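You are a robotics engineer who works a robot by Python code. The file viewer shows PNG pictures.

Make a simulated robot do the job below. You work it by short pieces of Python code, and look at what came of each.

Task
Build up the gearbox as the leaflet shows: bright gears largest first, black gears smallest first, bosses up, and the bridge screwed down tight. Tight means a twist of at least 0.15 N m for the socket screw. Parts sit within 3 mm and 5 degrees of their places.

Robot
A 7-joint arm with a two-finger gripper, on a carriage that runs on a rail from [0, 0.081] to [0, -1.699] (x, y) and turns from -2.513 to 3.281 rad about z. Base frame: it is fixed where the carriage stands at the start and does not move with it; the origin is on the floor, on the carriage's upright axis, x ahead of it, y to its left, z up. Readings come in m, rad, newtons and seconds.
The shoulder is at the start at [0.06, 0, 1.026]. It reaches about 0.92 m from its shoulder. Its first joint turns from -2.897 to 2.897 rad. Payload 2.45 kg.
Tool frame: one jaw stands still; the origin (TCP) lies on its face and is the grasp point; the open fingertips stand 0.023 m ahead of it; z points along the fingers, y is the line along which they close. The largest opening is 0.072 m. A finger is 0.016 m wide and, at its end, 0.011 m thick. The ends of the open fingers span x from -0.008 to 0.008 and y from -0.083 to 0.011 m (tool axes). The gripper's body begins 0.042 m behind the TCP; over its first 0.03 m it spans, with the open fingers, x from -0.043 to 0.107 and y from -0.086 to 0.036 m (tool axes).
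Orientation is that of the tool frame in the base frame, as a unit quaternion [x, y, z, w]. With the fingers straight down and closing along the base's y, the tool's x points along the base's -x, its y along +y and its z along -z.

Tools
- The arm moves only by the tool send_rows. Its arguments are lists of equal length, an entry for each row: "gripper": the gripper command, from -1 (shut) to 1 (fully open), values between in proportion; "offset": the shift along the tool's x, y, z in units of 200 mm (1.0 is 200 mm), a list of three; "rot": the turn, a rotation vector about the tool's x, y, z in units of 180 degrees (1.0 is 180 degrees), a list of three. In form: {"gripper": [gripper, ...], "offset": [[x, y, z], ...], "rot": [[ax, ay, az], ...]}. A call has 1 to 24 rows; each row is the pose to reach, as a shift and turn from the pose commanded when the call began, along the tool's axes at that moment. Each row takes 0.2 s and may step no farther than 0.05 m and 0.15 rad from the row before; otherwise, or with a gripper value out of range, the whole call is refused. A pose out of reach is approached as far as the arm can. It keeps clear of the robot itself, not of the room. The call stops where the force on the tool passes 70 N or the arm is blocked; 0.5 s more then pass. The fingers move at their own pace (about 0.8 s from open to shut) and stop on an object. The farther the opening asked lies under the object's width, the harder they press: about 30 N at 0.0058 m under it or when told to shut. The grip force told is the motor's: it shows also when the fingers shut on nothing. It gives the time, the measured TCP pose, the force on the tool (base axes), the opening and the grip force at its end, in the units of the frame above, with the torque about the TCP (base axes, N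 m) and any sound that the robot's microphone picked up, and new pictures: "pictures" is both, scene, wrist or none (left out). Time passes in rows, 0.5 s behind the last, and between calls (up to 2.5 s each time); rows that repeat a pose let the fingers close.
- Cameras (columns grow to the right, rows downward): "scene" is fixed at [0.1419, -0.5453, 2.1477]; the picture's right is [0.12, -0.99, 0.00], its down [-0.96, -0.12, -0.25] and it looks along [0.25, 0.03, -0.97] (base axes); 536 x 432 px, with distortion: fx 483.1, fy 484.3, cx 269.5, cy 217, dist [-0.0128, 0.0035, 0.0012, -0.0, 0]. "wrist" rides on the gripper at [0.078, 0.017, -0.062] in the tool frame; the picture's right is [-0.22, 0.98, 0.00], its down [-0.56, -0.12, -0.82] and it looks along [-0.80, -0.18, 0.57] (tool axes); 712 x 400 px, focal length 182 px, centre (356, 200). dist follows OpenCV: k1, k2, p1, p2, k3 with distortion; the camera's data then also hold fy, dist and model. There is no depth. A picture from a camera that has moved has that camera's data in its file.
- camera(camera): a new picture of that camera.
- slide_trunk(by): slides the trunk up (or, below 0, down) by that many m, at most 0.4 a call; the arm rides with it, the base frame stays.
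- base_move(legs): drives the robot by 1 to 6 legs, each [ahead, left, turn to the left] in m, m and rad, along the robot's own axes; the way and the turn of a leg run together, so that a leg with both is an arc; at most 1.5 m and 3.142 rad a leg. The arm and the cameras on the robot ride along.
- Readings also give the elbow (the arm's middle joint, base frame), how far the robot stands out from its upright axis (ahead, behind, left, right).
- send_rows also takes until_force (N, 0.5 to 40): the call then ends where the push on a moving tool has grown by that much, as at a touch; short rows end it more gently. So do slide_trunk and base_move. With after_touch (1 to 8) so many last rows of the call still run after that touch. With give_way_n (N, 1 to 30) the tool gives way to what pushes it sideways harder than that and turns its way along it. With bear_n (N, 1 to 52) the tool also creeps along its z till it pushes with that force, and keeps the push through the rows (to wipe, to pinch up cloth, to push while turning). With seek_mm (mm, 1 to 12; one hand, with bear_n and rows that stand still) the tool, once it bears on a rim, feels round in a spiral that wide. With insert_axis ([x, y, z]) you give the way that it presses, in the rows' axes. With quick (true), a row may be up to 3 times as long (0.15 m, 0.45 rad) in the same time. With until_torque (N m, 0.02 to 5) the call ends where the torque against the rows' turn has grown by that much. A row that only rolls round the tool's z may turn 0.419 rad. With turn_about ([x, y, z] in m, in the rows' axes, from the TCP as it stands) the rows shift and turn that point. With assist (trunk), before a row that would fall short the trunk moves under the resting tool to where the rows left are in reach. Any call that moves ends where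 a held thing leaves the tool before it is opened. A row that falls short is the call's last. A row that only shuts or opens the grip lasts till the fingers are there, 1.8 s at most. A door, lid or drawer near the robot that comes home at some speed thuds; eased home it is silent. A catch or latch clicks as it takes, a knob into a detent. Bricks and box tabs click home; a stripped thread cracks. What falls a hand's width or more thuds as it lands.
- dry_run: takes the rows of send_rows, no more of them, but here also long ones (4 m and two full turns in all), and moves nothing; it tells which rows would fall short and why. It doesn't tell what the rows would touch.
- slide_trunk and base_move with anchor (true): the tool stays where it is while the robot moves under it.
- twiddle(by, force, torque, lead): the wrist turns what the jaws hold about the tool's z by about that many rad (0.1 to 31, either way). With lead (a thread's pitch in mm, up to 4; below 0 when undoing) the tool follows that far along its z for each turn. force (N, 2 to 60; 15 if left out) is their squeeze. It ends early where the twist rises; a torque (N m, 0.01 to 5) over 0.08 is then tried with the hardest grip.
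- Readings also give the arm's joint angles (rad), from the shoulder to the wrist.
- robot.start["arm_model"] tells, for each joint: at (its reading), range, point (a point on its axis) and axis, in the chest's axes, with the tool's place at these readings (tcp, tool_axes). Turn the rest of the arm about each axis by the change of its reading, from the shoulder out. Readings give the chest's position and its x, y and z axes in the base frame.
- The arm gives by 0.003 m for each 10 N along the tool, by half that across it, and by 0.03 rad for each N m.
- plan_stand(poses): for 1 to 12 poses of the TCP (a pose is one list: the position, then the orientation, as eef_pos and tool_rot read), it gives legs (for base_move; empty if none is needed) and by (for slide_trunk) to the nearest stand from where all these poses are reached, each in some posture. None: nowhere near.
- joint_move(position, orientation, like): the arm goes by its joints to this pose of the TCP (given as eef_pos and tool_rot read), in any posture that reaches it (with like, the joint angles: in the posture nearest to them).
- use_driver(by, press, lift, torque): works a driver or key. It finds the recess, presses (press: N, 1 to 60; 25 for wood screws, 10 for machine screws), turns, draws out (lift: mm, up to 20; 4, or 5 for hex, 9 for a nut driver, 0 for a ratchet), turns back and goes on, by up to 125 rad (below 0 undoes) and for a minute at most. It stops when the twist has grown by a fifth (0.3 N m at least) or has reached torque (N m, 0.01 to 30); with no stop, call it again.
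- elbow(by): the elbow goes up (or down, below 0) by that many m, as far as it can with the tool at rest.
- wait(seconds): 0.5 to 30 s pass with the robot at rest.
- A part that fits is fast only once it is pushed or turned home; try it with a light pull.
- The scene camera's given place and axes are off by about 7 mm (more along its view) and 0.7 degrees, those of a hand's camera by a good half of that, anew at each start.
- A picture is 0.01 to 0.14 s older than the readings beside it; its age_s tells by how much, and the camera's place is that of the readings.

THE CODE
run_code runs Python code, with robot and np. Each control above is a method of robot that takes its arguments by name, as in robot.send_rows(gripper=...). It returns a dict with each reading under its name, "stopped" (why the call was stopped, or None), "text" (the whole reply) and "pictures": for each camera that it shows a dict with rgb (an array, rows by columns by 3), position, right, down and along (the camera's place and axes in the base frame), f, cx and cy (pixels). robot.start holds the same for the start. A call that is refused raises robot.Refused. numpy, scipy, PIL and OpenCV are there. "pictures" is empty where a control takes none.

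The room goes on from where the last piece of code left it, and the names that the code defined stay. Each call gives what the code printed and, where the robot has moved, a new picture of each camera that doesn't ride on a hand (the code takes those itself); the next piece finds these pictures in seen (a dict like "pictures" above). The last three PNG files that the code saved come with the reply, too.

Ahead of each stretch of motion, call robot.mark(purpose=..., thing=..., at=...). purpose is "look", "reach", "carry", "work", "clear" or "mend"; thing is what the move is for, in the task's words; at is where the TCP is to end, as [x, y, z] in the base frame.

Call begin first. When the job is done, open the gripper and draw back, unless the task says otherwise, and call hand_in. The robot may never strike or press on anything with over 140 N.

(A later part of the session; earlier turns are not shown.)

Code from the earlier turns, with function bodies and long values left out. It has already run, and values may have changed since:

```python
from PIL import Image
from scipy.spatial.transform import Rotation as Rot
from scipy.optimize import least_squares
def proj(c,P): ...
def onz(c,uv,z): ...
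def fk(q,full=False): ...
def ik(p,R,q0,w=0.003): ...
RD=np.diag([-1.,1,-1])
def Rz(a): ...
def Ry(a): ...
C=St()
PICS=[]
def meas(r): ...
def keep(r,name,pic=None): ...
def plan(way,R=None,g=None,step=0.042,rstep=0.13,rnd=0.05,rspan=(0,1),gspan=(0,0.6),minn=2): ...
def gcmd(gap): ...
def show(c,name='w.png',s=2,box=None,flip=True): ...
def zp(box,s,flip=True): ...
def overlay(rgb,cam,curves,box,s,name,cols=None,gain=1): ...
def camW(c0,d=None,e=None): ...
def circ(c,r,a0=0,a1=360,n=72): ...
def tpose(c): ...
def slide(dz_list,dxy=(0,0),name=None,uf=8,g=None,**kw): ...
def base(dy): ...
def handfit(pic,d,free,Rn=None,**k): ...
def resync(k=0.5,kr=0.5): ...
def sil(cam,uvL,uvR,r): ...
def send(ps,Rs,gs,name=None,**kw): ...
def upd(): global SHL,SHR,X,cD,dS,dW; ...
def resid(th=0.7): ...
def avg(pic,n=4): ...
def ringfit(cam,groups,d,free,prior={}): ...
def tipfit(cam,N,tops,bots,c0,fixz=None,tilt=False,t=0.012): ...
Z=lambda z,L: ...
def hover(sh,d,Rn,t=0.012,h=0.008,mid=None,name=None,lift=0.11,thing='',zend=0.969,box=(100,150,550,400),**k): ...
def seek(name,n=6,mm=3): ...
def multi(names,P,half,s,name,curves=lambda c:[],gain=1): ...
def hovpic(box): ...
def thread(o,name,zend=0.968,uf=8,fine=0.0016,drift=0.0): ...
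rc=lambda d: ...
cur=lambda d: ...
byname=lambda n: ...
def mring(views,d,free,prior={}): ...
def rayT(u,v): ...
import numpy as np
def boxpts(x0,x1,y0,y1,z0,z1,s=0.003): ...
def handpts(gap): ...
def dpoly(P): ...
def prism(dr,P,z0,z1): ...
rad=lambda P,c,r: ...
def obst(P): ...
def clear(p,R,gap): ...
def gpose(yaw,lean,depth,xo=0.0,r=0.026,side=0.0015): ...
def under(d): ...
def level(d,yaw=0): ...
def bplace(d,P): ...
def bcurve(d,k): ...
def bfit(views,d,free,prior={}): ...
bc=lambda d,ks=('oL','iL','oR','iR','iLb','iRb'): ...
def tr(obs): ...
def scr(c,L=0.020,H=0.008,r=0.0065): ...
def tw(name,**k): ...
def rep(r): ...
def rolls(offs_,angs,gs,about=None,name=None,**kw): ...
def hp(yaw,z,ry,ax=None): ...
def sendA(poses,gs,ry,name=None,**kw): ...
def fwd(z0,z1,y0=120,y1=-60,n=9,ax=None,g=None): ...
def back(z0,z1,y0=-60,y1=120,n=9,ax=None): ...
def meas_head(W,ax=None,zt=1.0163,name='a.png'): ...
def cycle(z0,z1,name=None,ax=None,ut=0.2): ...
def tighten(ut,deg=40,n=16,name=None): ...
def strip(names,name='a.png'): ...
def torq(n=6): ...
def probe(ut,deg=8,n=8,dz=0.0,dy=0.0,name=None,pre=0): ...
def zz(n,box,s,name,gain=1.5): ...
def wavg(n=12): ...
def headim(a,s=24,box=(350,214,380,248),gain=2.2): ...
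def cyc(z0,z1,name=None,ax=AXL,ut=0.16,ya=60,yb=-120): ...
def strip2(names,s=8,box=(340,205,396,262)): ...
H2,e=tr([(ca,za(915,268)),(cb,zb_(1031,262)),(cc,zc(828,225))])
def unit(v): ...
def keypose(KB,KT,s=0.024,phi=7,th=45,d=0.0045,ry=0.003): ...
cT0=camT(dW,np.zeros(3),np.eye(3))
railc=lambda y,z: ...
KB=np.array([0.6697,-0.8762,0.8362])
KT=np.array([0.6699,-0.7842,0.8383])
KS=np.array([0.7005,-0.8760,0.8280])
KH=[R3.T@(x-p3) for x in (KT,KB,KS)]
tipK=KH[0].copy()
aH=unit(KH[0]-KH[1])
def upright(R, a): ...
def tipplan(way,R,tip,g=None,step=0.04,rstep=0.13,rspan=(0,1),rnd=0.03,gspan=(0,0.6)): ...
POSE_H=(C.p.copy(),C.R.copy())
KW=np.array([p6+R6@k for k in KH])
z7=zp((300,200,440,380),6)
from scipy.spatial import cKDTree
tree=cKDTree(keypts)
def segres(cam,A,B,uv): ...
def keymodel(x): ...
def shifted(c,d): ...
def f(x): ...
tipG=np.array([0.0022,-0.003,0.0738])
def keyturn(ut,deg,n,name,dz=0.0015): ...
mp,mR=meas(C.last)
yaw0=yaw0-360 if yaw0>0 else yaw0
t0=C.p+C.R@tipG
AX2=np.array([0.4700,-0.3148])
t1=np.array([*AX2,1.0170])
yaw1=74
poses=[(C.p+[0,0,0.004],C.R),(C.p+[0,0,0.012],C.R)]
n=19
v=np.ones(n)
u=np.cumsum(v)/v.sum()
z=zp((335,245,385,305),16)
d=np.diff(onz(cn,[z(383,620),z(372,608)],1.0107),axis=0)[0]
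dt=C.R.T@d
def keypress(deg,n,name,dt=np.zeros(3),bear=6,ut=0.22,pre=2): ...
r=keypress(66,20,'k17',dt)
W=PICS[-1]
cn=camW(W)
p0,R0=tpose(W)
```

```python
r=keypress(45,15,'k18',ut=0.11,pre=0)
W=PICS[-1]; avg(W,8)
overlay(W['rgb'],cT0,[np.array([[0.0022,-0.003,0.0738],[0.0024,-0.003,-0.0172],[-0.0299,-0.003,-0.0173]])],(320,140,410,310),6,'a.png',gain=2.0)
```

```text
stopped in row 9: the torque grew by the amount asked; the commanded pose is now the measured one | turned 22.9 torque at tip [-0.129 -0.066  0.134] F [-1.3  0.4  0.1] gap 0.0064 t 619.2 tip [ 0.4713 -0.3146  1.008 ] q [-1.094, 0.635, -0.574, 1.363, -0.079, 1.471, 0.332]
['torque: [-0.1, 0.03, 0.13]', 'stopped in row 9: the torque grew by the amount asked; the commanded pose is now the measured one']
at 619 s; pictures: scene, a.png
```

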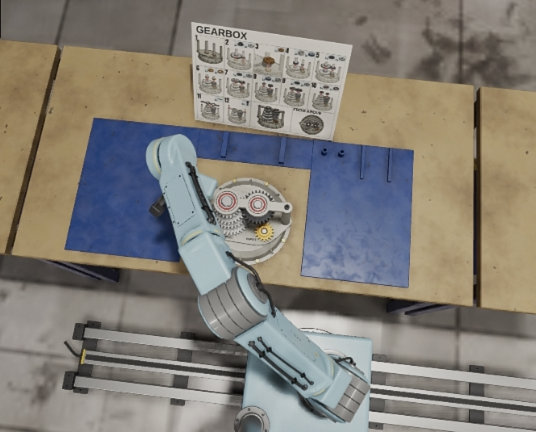

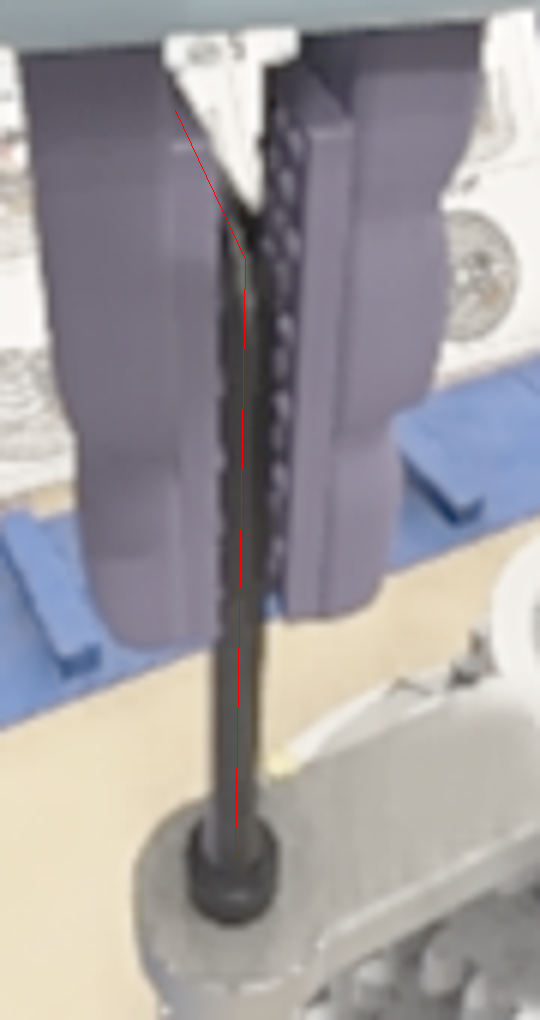

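```python
r=keypress(10,4,'k19',ut=0.24,pre=0)
```

```text
None | turned 9.5 torque at tip [-0.138  0.091  0.331] F [0.1 0.3 6.6] gap 0.0076 t 621.3 tip [ 0.4716 -0.3146  1.008 ] q [-1.119, 0.646, -0.62, 1.363, -0.058, 1.477, 0.48]
['torque: [-0.13, 0.1, 0.33]']
at 621 s; pictures: scene
```

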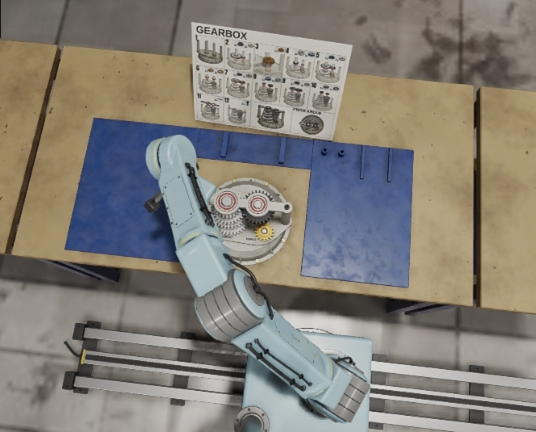

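```python
robot.mark(purpose='clear',thing='second socket screw',at=list(np.round(C.p+[0,0,0.014],4)))
t0=C.p+C.R@tipG; Rb=C.R@Rot.from_rotvec([0,0,np.radians(-7.5)]).as_matrix()
ps=[t0+[0,0,dz]-Rb@tipG for dz in (0.0005,0.003,0.008,0.014)]
r=send(ps,[Rb]*4,[-1]*4)
R=Rz(8)@RD; HH=np.array([0.6996,-0.6943,0.8495])
robot.mark(purpose='carry',thing='hex key (back to the holder, to lay it down)',at=list(np.round(np.array([*HH[:2],0.826])-R@tipG,4)))
ps,Rs,gs=tipplan([[0.485,-0.335,1.05],[0.62,-0.57,1.02],[0.698,-0.692,0.93],[HH[0],HH[1],0.857]],R,tipG,rnd=0.06,rspan=(0,0.8)); print(len(ps))
r=send(ps,Rs,gs,'k20')
W=PICS[-1]; avg(W,10); cn=camW(W); p0,R0=tpose(W); print('tip',p0+R0@tipG)
overlay(W['rgb'],cn,[circ(p0+R0@tipG,0.0032),circ(HH,0.0045),circ(HH,0.0085)],(335,245,385,305),16,'a.png',gain=1.8)
overlay(W['rgb'],cT0,[np.array([[0.0022,-0.003,0.0738],[0.0024,-0.003,-0.0172],[-0.0299,-0.003,-0.0173]])],(320,140,410,310),6,'b.png',gain=1.8)
```

```text
None stop None pos [ 0.4726 -0.3119  1.0922] err mm [-1.2  0.2 -3.6] rot err deg [ 0.33  0.41 -0.62] F [0.4, 1.0, -0.4] T [-0.01, -0.01, 0.04] gap 0.006 grip 30.3 q [-1.094, 0.628, -0.579, 1.344, -0.094, 1.504, 0.368] []
15
k20 stop None pos [ 0.6948 -0.6927  0.9236] err mm [-6.6 -1.7 -7.2] rot err deg [ 0.22  0.13 -0.89] F [-0.2, -0.3, -0.3] T [0.01, -0.01, 0.02] gap 0.006 grip 29.3 q [-0.22, 0.934, -0.401, 1.239, 0.038, 1.227, -0.682] []
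tip [ 0.6945 -0.6949  0.8523]
at 626 s; pictures: scene, a.png, b.png
```

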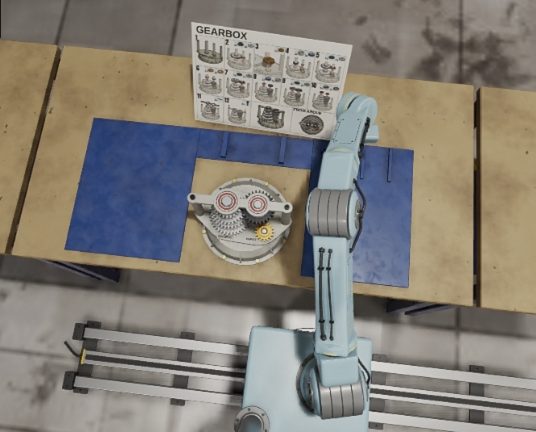

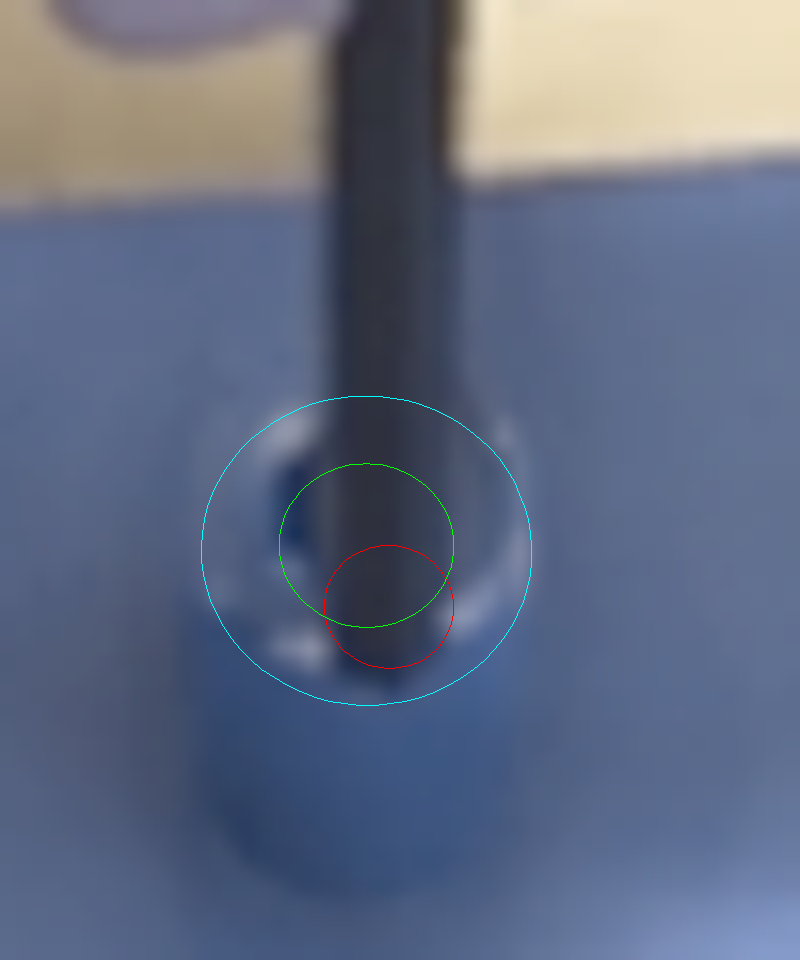

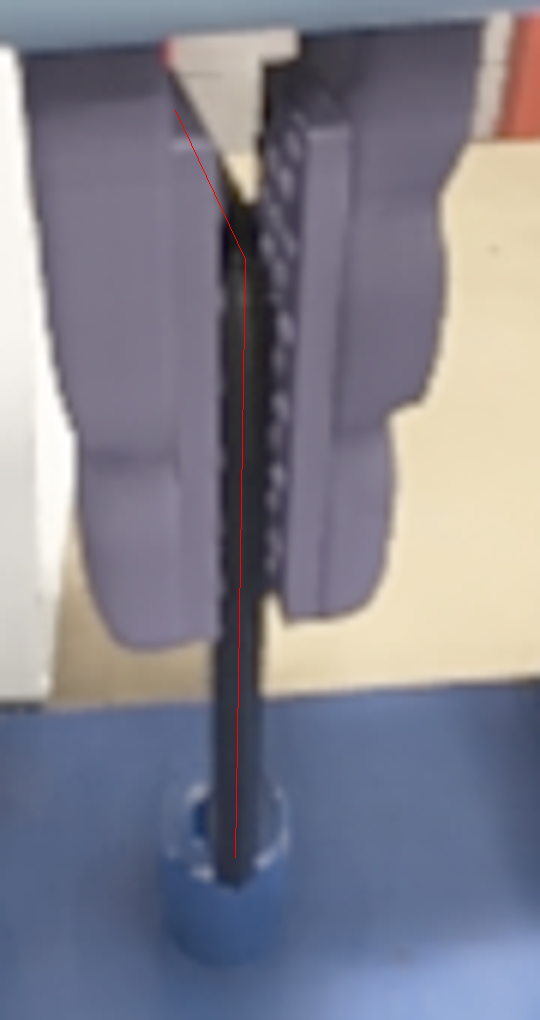

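```python
resync(1,1); W=byname('k20'); cn=camW(W); p0,R0=tpose(W); z=zp((335,245,385,305),16)
tpz=(p0+R0@tipG)[2]; tw_=onz(cn,[z(385,620)],tpz)[0]; ho=onz(cn,[z(360,510)],0.8495)[0]; print(tw_,ho)
d=ho-tw_; d[2]=0
p=C.p.copy()
r=send([p+[0,0,0.002]+d*0.2,p+[0,0,0.003]+d*0.7,p+[0,0,0.003]+d],[C.R]*3,[-1]*3,'k21')
W=PICS[-1]; avg(W,10); cn=camW(W); p0,R0=tpose(W); print('tip',p0+R0@tipG)
overlay(W['rgb'],cn,[circ(p0+R0@tipG,0.0032),circ(HH,0.0045),circ(HH,0.0085)],(335,245,385,305),16,'a.png',gain=1.8)
```

```text
[ 0.6918 -0.6951  0.8502] [ 0.6981 -0.6945  0.8495]
k21 stop None pos [ 0.7014 -0.693   0.928 ] err mm [ 0.2 -0.9  1.4] rot err deg [ 0.11  0.01 -0.  ] F [-0.1, -0.4, -0.4] T [-0.01, 0.0, 0.0] gap 0.006 grip 29.4 q [-0.213, 0.946, -0.401, 1.194, 0.023, 1.264, -0.688] []
tip [ 0.6995 -0.6956  0.8538]
at 627 s; pictures: scene, a.png
```

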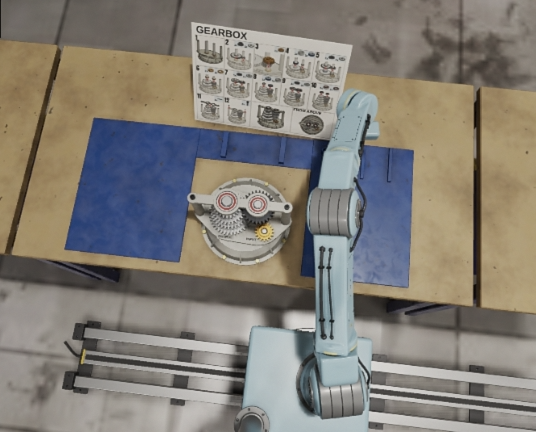

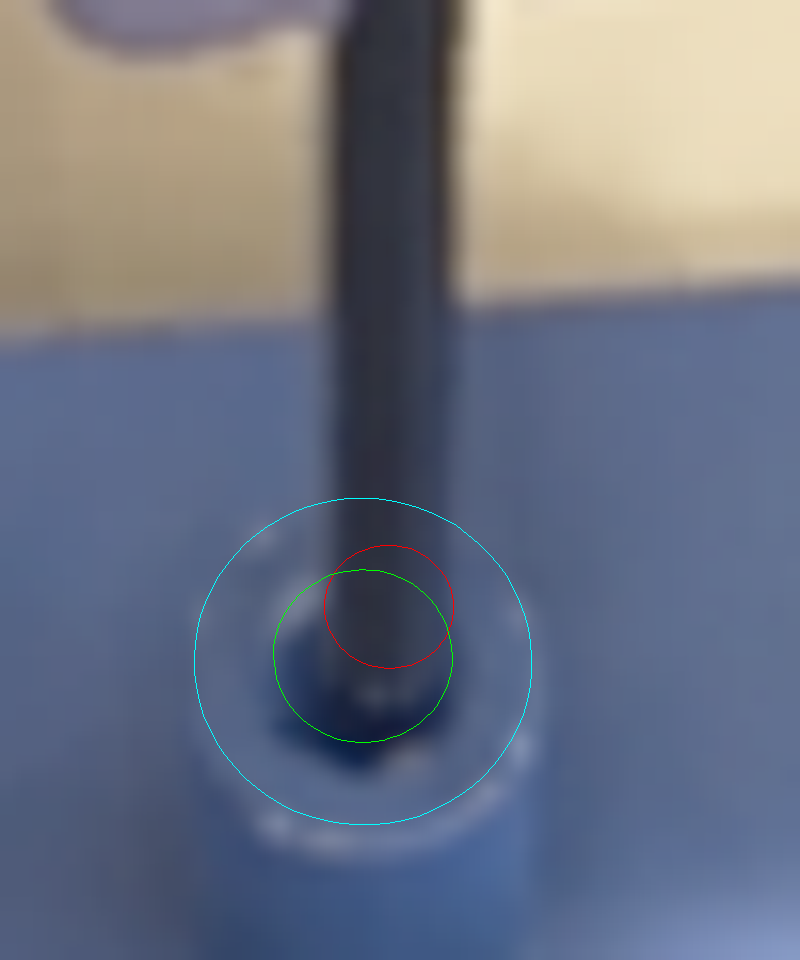

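```python
d=np.diff(onz(cn,[z(387,669),z(365,680)],0.8495),axis=0)[0]; print(d)
r=slide([0.0015,0.004,0.007,0.011,0.016,0.021,0.025,0.027,0.0285,0.030],dxy=d[:2],name='k22',uf=4)
W=PICS[-1]; avg(W,6); cn=camW(W); p0,R0=tpose(W); print('tip',p0+R0@tipG)
overlay(W['rgb'],cn,[circ(HH,0.0045),circ(HH,0.0085)],(320,140,410,310),6,'a.png',gain=1.8)
```

```text
[-0.0005  0.0012  0.    ]
k22 stop None pos [ 0.7021 -0.6919  0.8991] err mm [ 1.4 -1.   2.5] rot err deg [ 0.01 -0.11 -0.  ] F [0.3, -0.5, 2.3] T [-0.03, 0.05, -0.01] gap 0.006 grip 29.0 q [-0.211, 0.981, -0.387, 1.215, 0.056, 1.194, -0.668] []
tip [ 0.6996 -0.6941  0.8245]
at 629 s; pictures: scene, a.png
```

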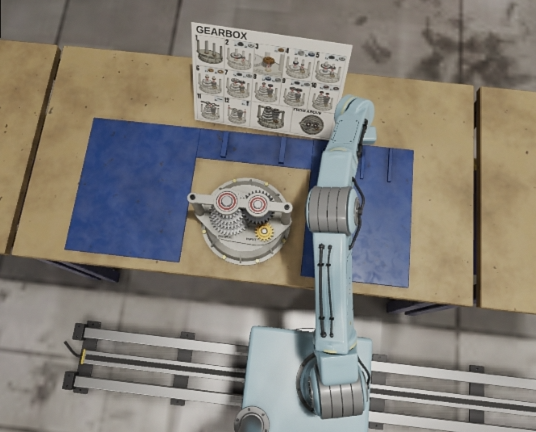

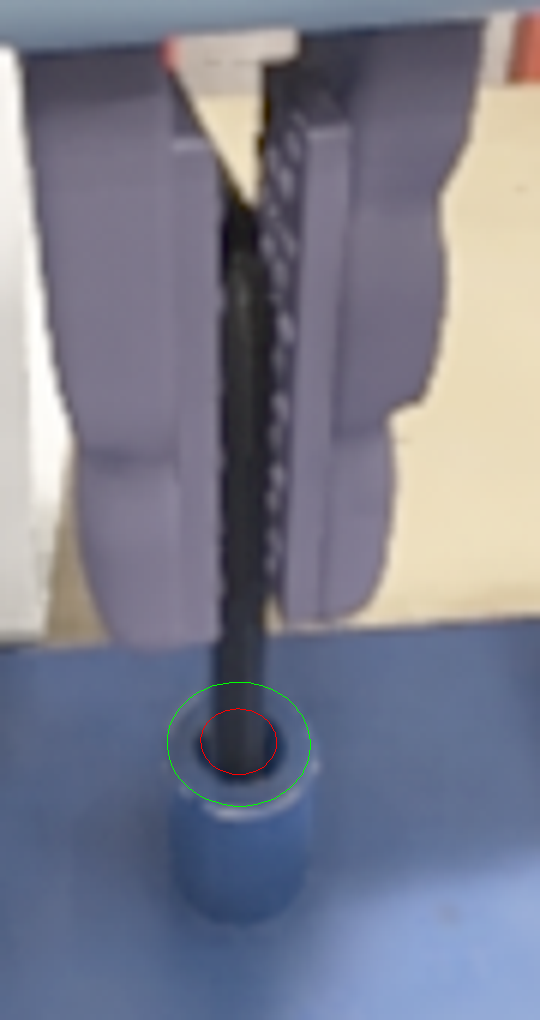

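```python
robot.mark(purpose='reach',thing='hex key (slanted hold, to lay it back)',at=list(np.round(POSE_H[0],4)))
resync(0.4,0.5)
p=C.p+[0,0,0.001]; y=C.R[:,1]
ps=[p+y*0.0005,p+y*0.003,p+y*0.0055+[0,0,0.006],p+y*0.006+[0,0,0.02],p+y*0.006+[0,0,0.036]]; Rs=[C.R]*5; gs=[gcmd(0.014),gcmd(0.02)]+[gcmd(0.021)]*3
P7=byname('k7'); kp,kg=C.p.copy(),C.g; C.p=ps[-1]; C.g=gs[-1]
p2,R2,g2=plan([[0.7015,-0.684,0.962],[0.695,-0.666,0.960],P7['cp']+[0,0.001,0.002]],P7['cR'],gcmd(0.022),step=0.03,rnd=0.02,rspan=(0.12,0.95)); C.p,C.g=kp,kg
ps+=p2;Rs+=R2;gs+=g2; H=handpts(0.021)
print(len(ps),[round(min(tree.query(p+Q@R.T)[0].min() for Q in H.values())*1e3-3.5) for p,R in zip(ps,Rs)])
r=send(ps,Rs,gs,'k23'); print(r['elbow'])
W=PICS[-1]; avg(W,6); cn=camW(W)
overlay(W['rgb'],cn,[KW,circ(H2,0.0045),circ(H2,0.0085)],(300,200,440,380),6,'a.png',gain=1.6)
```

```text
20 [0, 3, 5, 6, 6, 6, 7, 8, 12, 17, 21, 23, 22, 20, 18, 17, 16, 14, 13, 13]
k23 stop None pos [ 0.6926 -0.661   0.9318] err mm [ 0.5 -1.7  0.6] rot err deg [0.2  0.19 0.41] F [0.0, 0.4, 0.1] T [0.01, 0.0, -0.03] gap 0.0215 grip 0.0 q [-0.86, 1.218, -1.183, 1.492, 0.316, 0.756, 0.768] []
[0.3368, -0.433, 1.153]
at 634 s; pictures: scene, a.png
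```

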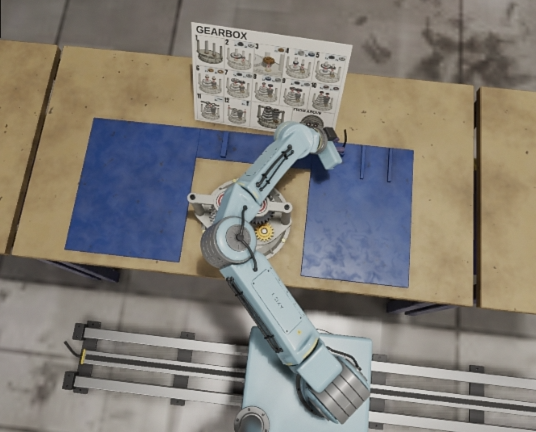

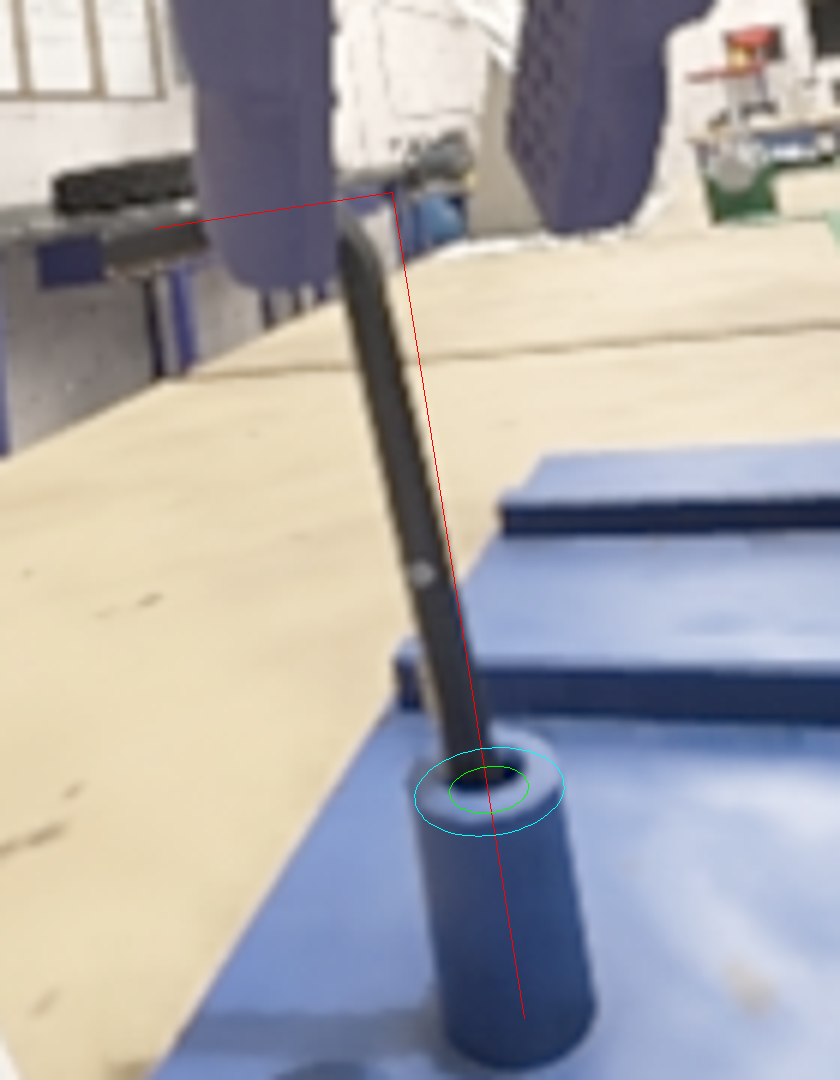

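```python
c23=camW(byname('k23'))
def f(x):
    T_,B_,S_=keymodel(np.r_[x[:5],0.0907,0.0323]); a=shifted(c23,x[5:8]); m=T_+(B_-T_)*(0.8485-0.8252)/0.0907
    return np.r_[segres(a,T_,B_,Z(z7,[(364,280),(382,385),(424,573),(467,760)])),proj(a,S_)[0]-z7(107,250),proj(a,H2)[0]-z7(485,775),x[5:8]/0.003,
      (x[4]-np.radians(7))/np.radians(4),(x[3]-x[2]*0.12)/0.02,(m[:2]-H2[:2]-[0.0012,0])/0.001]
s=least_squares(f,np.r_[0.699,-0.694,0.05,0,0.1,0,0,0]); x=s.x; print(x,np.round(s.fun,1))
T_,B_,S_=keymodel(np.r_[x[:5],0.0907,0.0323]); print(T_,B_,S_,np.degrees(x[2:5]))
RH2=upright(POSE_H[1],aH); w=np.cross([0,0,-1.],unit(T_-B_)); RH2=Rot.from_rotvec(w).as_matrix()@RH2
p23=tpose(byname('k23'))[0]+x[5:8]; bias=C.p-p23
tgt=B_-RH2@(KH[1]+[0.0003,-0.0025,0.0003])+bias*0.7; print(tgt,bias,Rot.from_matrix(RH2@C.R.T).as_rotvec(degrees=True))
cp_=np.array(C.last['chest position']); q,e=ik(tgt-cp_,RH2,np.array(C.last['joint angles'])); pts=fk(q,True)[2]+cp_; print(np.round(pts,3))
gb=np.r_[circ([0.4696,-0.40,1.007],0.035),circ([0.47,-0.4786,1.007],0.035),circ([0.47,-0.5515,1.011],0.014)]
for a,b in ((3,4),(4,5),(3,5)): print(a,b,cKDTree(gb).query(np.linspace(pts[a],pts[b],50))[0].min())
```

```text
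[ 0.6993 -0.6941  0.0715  0.0095  0.1383 -0.0005  0.0004 -0.0011] [-0.6  0.3  0.3  0.1 -0.2  0.1  0.2 -0.2 -0.2  0.1 -0.4  0.2  0.   0.3  0.2]
[ 0.6993 -0.6941  0.8252] [ 0.7057 -0.6933  0.9157] [ 0.7376 -0.6888  0.9133] [4.0961 0.5451 7.9249]
[ 0.7034 -0.6785  0.9066] [0.0003 0.0005 0.0008] [-0.5437  4.0855  0.    ]
[[ 0.06  -0.707  0.857]
 [ 0.06  -0.707  1.026]
 [ 0.141 -0.624  1.063]
 [ 0.359 -0.451  1.135]
 [ 0.466 -0.469  1.113]
 [ 0.648 -0.567  1.039]
 [ 0.67  -0.61   0.988]]
3 4 0.1090743062619889
4 5 0.08547341447584093
3 5 0.07905286690612942
at 634 s; pictures: none, as the robot has not moved
```

```python
RH=POSE_H[1]
G_=B_+unit(T_-B_)*0.0235; gH=KH[1]+aH*0.0235
tgt=G_-RH@(gH+[0,-0.0035,0])+bias*0.7; print(tgt,POSE_H[0])
kp_=cKDTree(np.r_[np.linspace(T_,B_,40),np.linspace(B_,S_,15)]); H=handpts(0.02)
ps,Rs,gs=plan([tgt-RH[:,2]*0.016+RH[:,1]*0.001,tgt],RH,gcmd(0.018),step=0.012,rnd=0.01)
print([round(min(kp_.query(p+Q@R.T)[0].min() for Q in H.values())*1e3-3.3,1) for p,R in zip(ps,Rs)])
r=send(ps,Rs,gs,'k24'); print(r['elbow'])
W=PICS[-1]; avg(W,6)
overlay(W['rgb'],cT0,[np.array(KH)],(300,185,430,400),5,'a.png',gain=1.6)
```

```text
[ 0.7033 -0.6781  0.9063] [ 0.6959 -0.6808  0.9055]
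[np.float64(8.7), np.float64(4.1), np.float64(3.3), np.float64(2.9)]
k24 stop None pos [ 0.7028 -0.6785  0.9064] err mm [-0.5 -0.4  0.1] rot err deg [0.11 0.24 0.37] F [0.0, -0.3, -0.4] T [0.0, -0.01, 0.01] gap 0.0184 grip 0.0 q [-0.806, 1.253, -1.15, 1.468, 0.346, 0.709, 0.773] []
[0.3516, -0.4446, 1.1369]
at 635 s; pictures: scene, a.png
```

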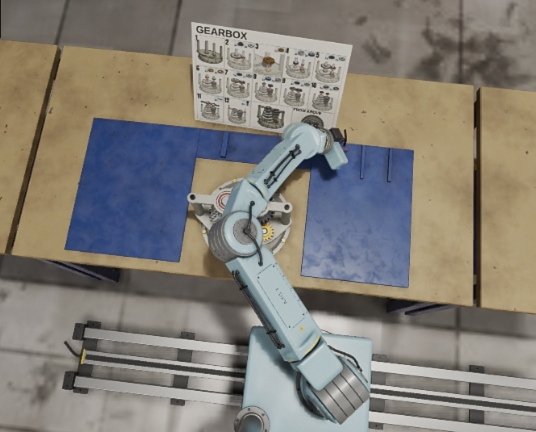

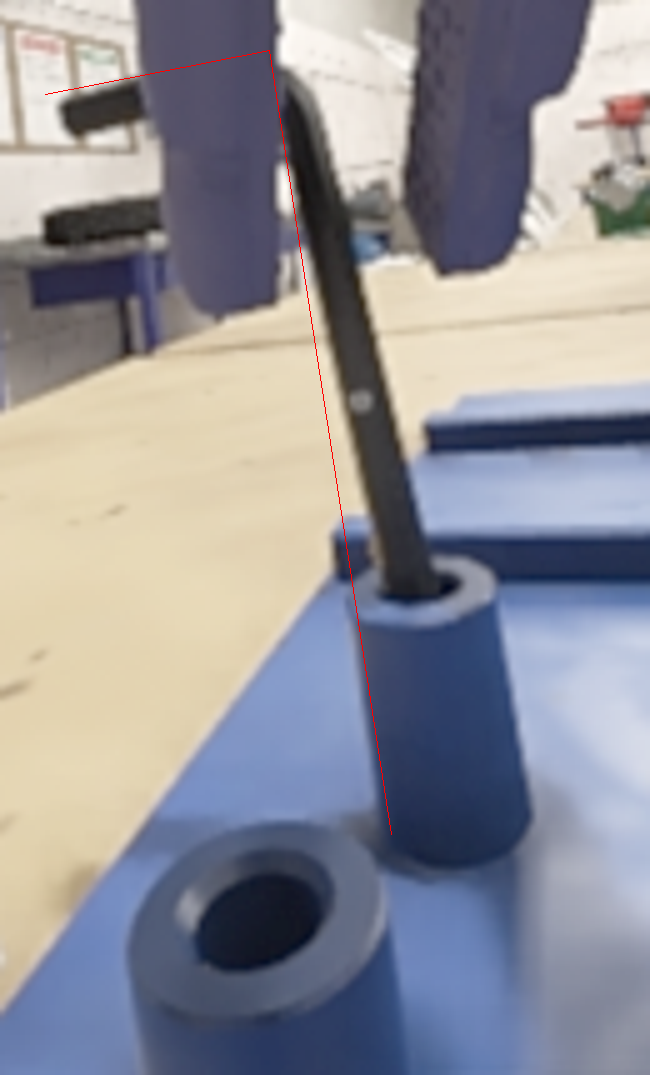

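```python
p=C.p.copy(); t=p-C.R[:,1]*0.0070
r=send([p+(t-p)*0.45,p+(t-p)*0.85,t,t],[C.R]*4,[gcmd(0.015),gcmd(0.013),gcmd(0.013),-1],'k25')
W=PICS[-1]; avg(W,6)
overlay(W['rgb'],cT0,[np.array(KH)],(300,185,430,400),5,'a.png',gain=1.6)
```

```text
k25 stop None pos [ 0.6979 -0.6806  0.9062] err mm [ 0.7  1.  -0. ] rot err deg [0.25 0.41 0.23] F [-0.9, 0.3, 0.5] T [-0.04, 0.05, 0.01] gap 0.0066 grip 29.6 q [-0.813, 1.244, -1.147, 1.497, 0.353, 0.686, 0.768] []
at 636 s; pictures: scene, a.png
```

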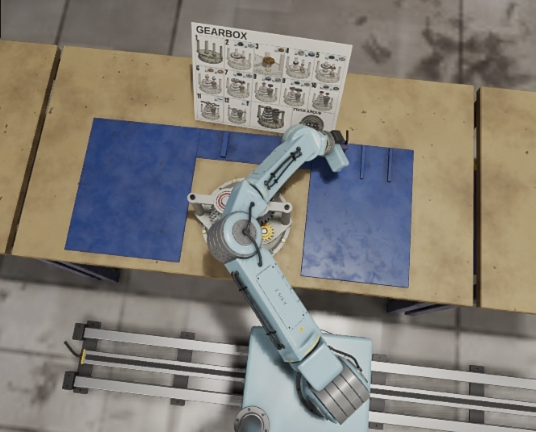

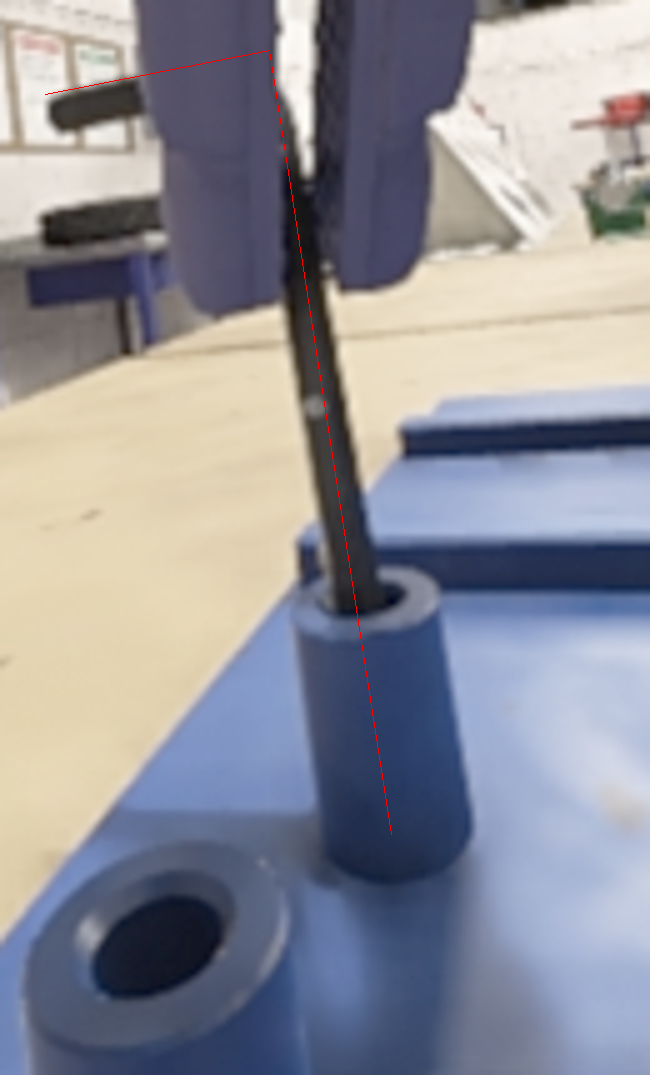

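```python
robot.mark(purpose='carry',thing='hex key (back to its place on the rail)',at=[0.672,-0.866,0.851])
p=C.p.copy()
r=send([p+[0,0,dz] for dz in (0.003,0.009,0.018,0.027,0.032)],[C.R]*5,[-1]*5,'k26')
W=PICS[-1]; avg(W,8)
overlay(W['rgb'],cT0,[np.array(KH)],(300,185,430,400),5,'a.png',gain=1.6)
```

```text
k26 stop None pos [ 0.6975 -0.6805  0.9381] err mm [ 0.3  1.1 -0.1] rot err deg [0.25 0.41 0.23] F [0.3, 0.2, -0.2] T [0.02, -0.01, 0.03] gap 0.0066 grip 29.8 q [-0.82, 1.197, -1.171, 1.491, 0.312, 0.733, 0.742] []
at 637 s; pictures: scene, a.png
```

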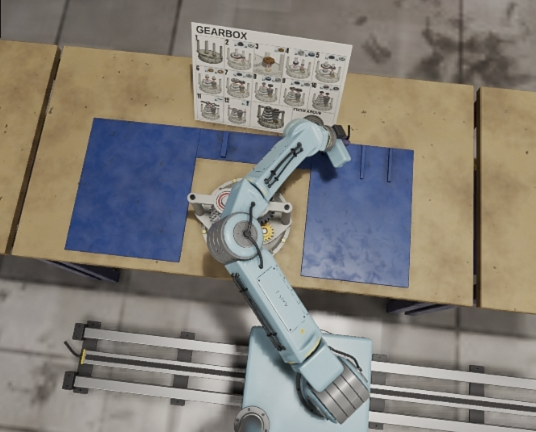

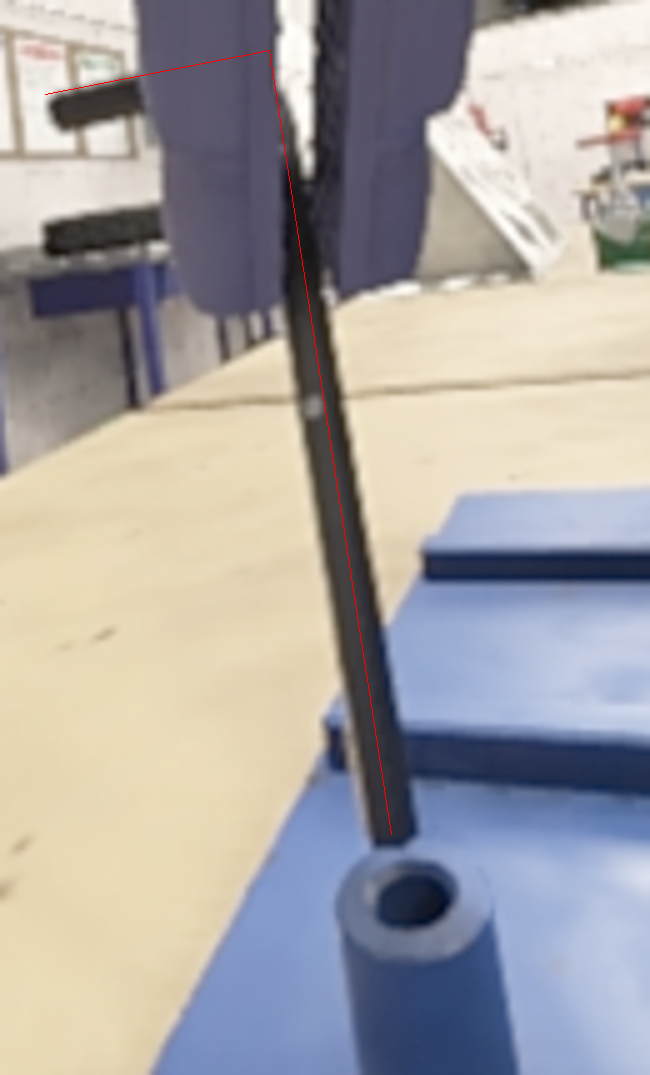

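```python
P3=byname('k3'); Rk=P3['cR']; pk=P3['cp']+[-0.0010,-0.0005,0.010]
ps,Rs,gs=tipplan([[0.696,-0.702,0.880],[0.675,-0.775,0.880],pk+Rk@tipK],Rk,tipK,rspan=(0.08,0.90))
H=handpts(0.007); print(len(ps),[min(round(((p+Q@R.T)[:,2].min()-0.8255)*1e3) for Q in H.values()) for p,R in zip(ps,Rs)])
r=send(ps,Rs,gs,'k27'); print(r['elbow'])
W=PICS[-1]; avg(W,6); cn=camW(W); p0,R0=tpose(W)
overlay(W['rgb'],cn,[np.array([KT,KB,KS])+[0,0,0.010],railc(-0.8345,0.8335),railc(-0.8445,0.8335)],(300,185,430,385),5,'a.png',gain=1.6)
print([p0+R0@k for k in KH])
```

```text
17 [71, 81, 100, 108, 108, 105, 101, 97, 89, 81, 71, 59, 46, 31, 19, 14, 11]
k27 stop None pos [ 0.6733 -0.8668  0.86  ] err mm [ 1.2 -0.6 -0.2] rot err deg [0.05 0.25 0.4 ] F [0.3, 0.4, -1.1] T [0.0, -0.03, 0.0] gap 0.0066 grip 30.0 q [0.302, 1.185, -0.346, 1.068, 0.501, 1.798, 0.04] []
[0.4261, -0.8318, 1.1451]
[array([ 0.671 , -0.7845,  0.848 ]), array([ 0.6715, -0.8765,  0.8462]), array([ 0.7023, -0.8761,  0.8379])]
at 641 s; pictures: scene, a.png
```

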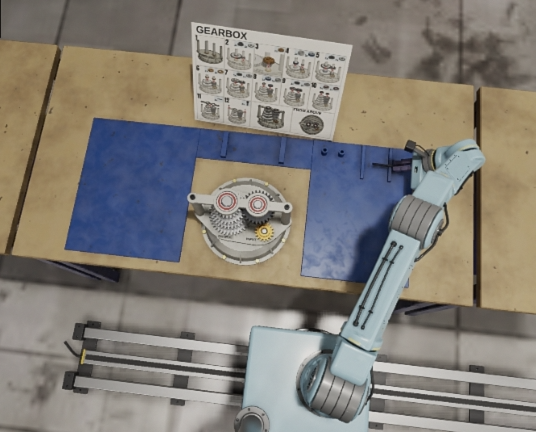

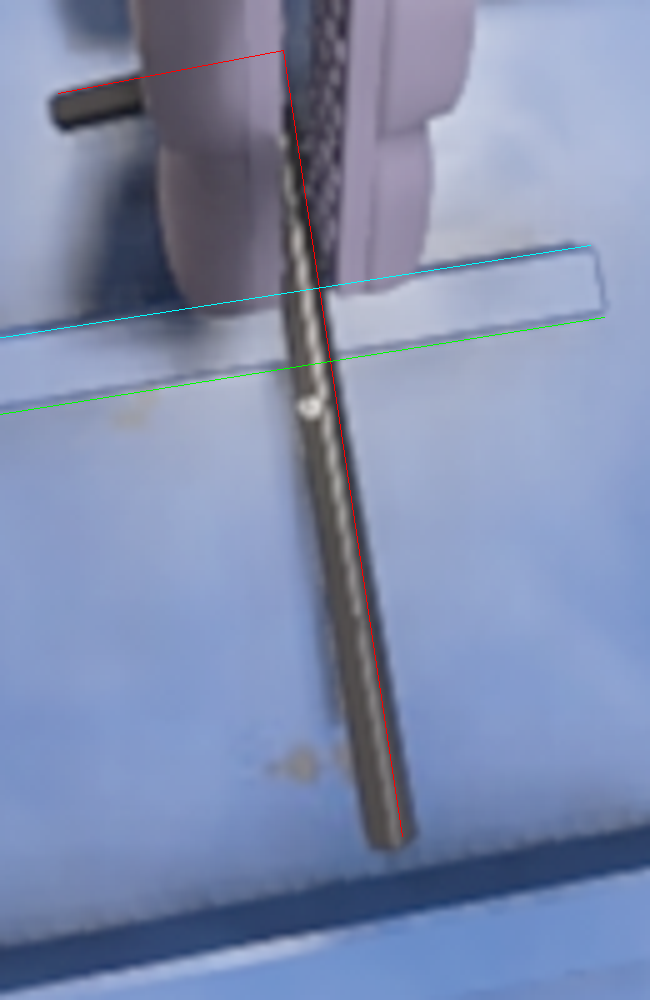

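```python
r=slide([0.002,0.004,0.006,0.0075,0.009,0.0103],dxy=(-0.001,0),name='k28',uf=2.5)
W=PICS[-1]; avg(W,6); cn=camW(W); p0,R0=tpose(W)
overlay(W['rgb'],cn,[np.array([KT,KB,KS]),railc(-0.8345,0.8335),railc(-0.8445,0.8335)],(300,185,430,385),5,'a.png',gain=1.6)
print([p0+R0@k for k in KH])
```

```text
k28 stop stopped in row 3: the force on the tool changed by as much as was asked; the commanded pose now lies on the row's line, as far along as the tool got pos [ 0.6729 -0.8645  0.8582] err mm [1.8 1.7 8.3] rot err deg [0.05 0.25 0.4 ] F [0.0, 0.1, -0.9] T [-0.01, 0.01, 0.01] gap 0.0066 grip 29.3 q [0.302, 1.187, -0.346, 1.073, 0.504, 1.791, 0.037] ["stopped in row 3: the force on the tool changed by as much as was asked; the commanded pose now lies on the row's line, as far along as the tool got"]
[array([ 0.6703, -0.7834,  0.8462]), array([ 0.6708, -0.8754,  0.8444]), array([ 0.7016, -0.875 ,  0.8361])]
at 642 s; pictures: scene, a.png
```

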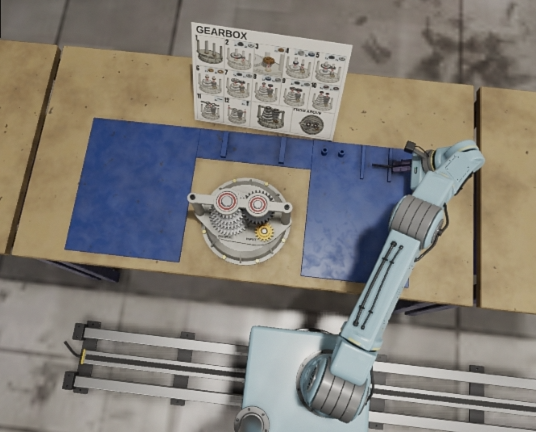

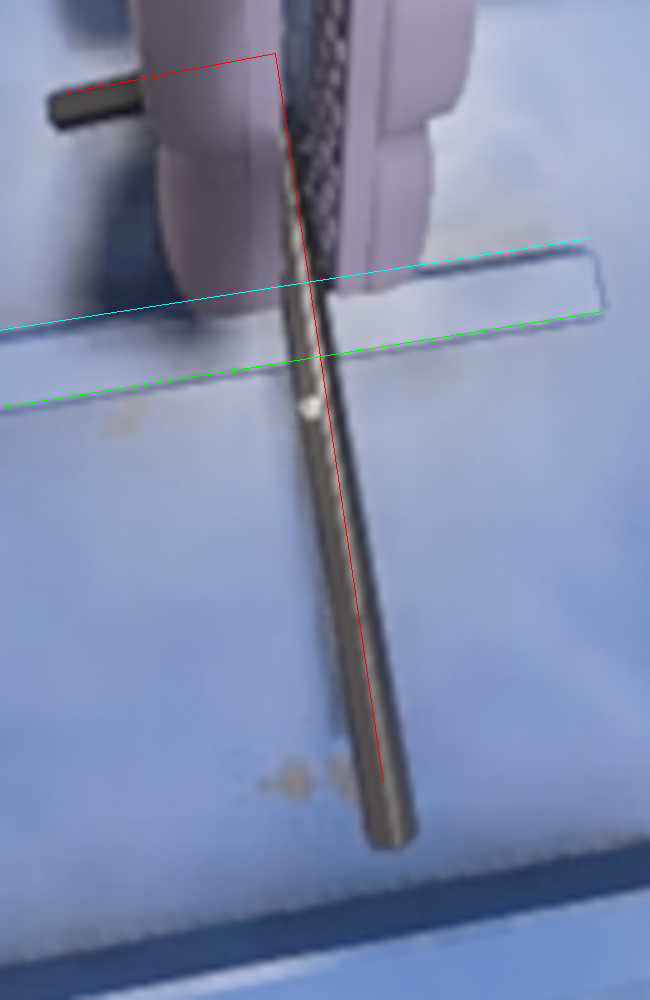

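```python
r=slide([0.0015,0.003,0.0045,0.006,0.007],dxy=(-0.0005,-0.001),name='k29',uf=8)
W=PICS[-1]; avg(W,6); cn=camW(W); p0,R0=tpose(W)
overlay(W['rgb'],cn,[np.array([KT,KB,KS]),railc(-0.8345,0.8335),railc(-0.8445,0.8335)],(300,185,430,385),5,'a.png',gain=1.6)
print([p0+R0@k for k in KH])
```

```text
k29 stop stopped in row 5: the force on the tool changed by as much as was asked; the commanded pose now lies on the row's line, as far along as the tool got pos [ 0.6716 -0.8684  0.8556] err mm [ 0.6 -1.2  3.7] rot err deg [-0.02  0.32  0.43] F [0.3, 0.1, 1.0] T [-0.03, -0.01, -0.03] gap 0.0066 grip 29.5 q [0.305, 1.19, -0.344, 1.073, 0.506, 1.787, 0.033] ["stopped in row 5: the force on the tool changed by as much as was asked; the commanded pose now lies on the row's line, as far along as the tool got"]
[array([ 0.6694, -0.7858,  0.8434]), array([ 0.67  , -0.8778,  0.8417]), array([ 0.7007, -0.8774,  0.8334])]
at 643 s; pictures: scene, a.png
```

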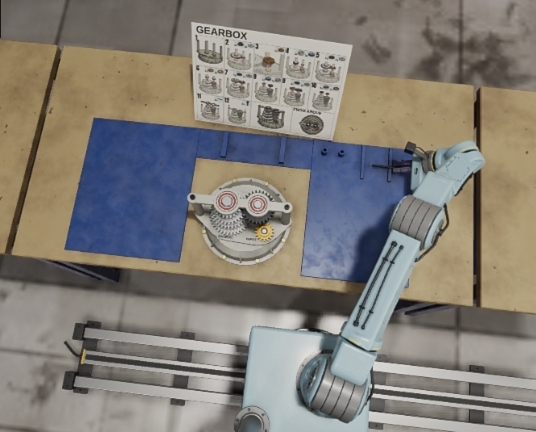

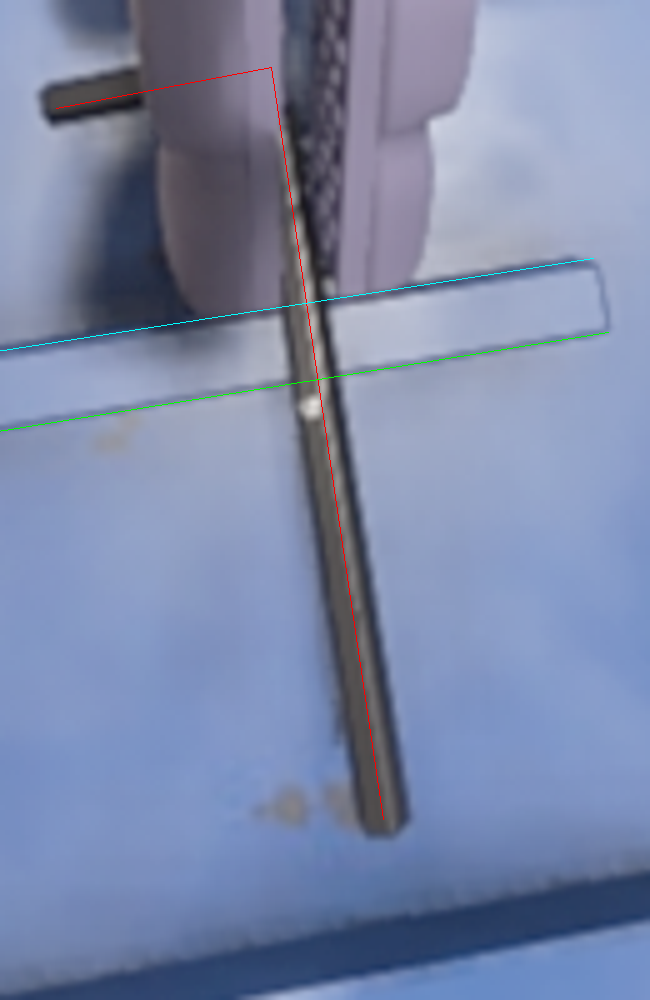

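```python
end=np.array([0.50,-0.80,1.08])
robot.mark(purpose='clear',thing='hex key',at=list(end))
p=C.p.copy(); y=C.R[:,1]
ps=[p+y*0.0003,p+y*0.002+[0,0,0.001],p+y*0.003+[0,0,0.008],p+y*0.003+[0,0,0.022]]; Rs=[C.R]*4; gs=[gcmd(0.013),gcmd(0.016),gcmd(0.016),gcmd(0.018)]
kp,kg=C.p.copy(),C.g; C.p=ps[-1]; C.g=gs[-1]
Re=Rz(-90)@Ry(-20)@RD
p2,R2,g2=plan([ps[-1]+[-0.005,0,0.06],end],Re,1.0,step=0.04,rnd=0.05,rspan=(0.1,1),gspan=(0.1,0.7)); C.p,C.g=kp,kg
r=send(ps+p2,Rs+R2,gs+g2,'fin')
W=PICS[-1]; avg(W,8); show(W,'w.png',2)
Sa=np.mean([robot.camera(camera='scene')['pictures']['scene']['rgb'].astype(float) for _ in range(10)],0).astype(np.uint8)
Image.fromarray(Sa).crop((170,125,430,290)).resize((1560,990),Image.BICUBIC).save('s.png')
```

```text
fin stop None pos [ 0.5005 -0.8003  1.0804] err mm [ 0.5 -0.3  0.4] rot err deg [-0.03 -0.12  0.27] F [-0.7, 0.2, -0.1] T [0.0, 0.0, -0.02] gap 0.072 grip 0.0 q [-0.77, 0.539, -1.183, 1.88, -0.084, 1.086, 0.834] []
at 647 s; pictures: scene, w.png, s.png
```

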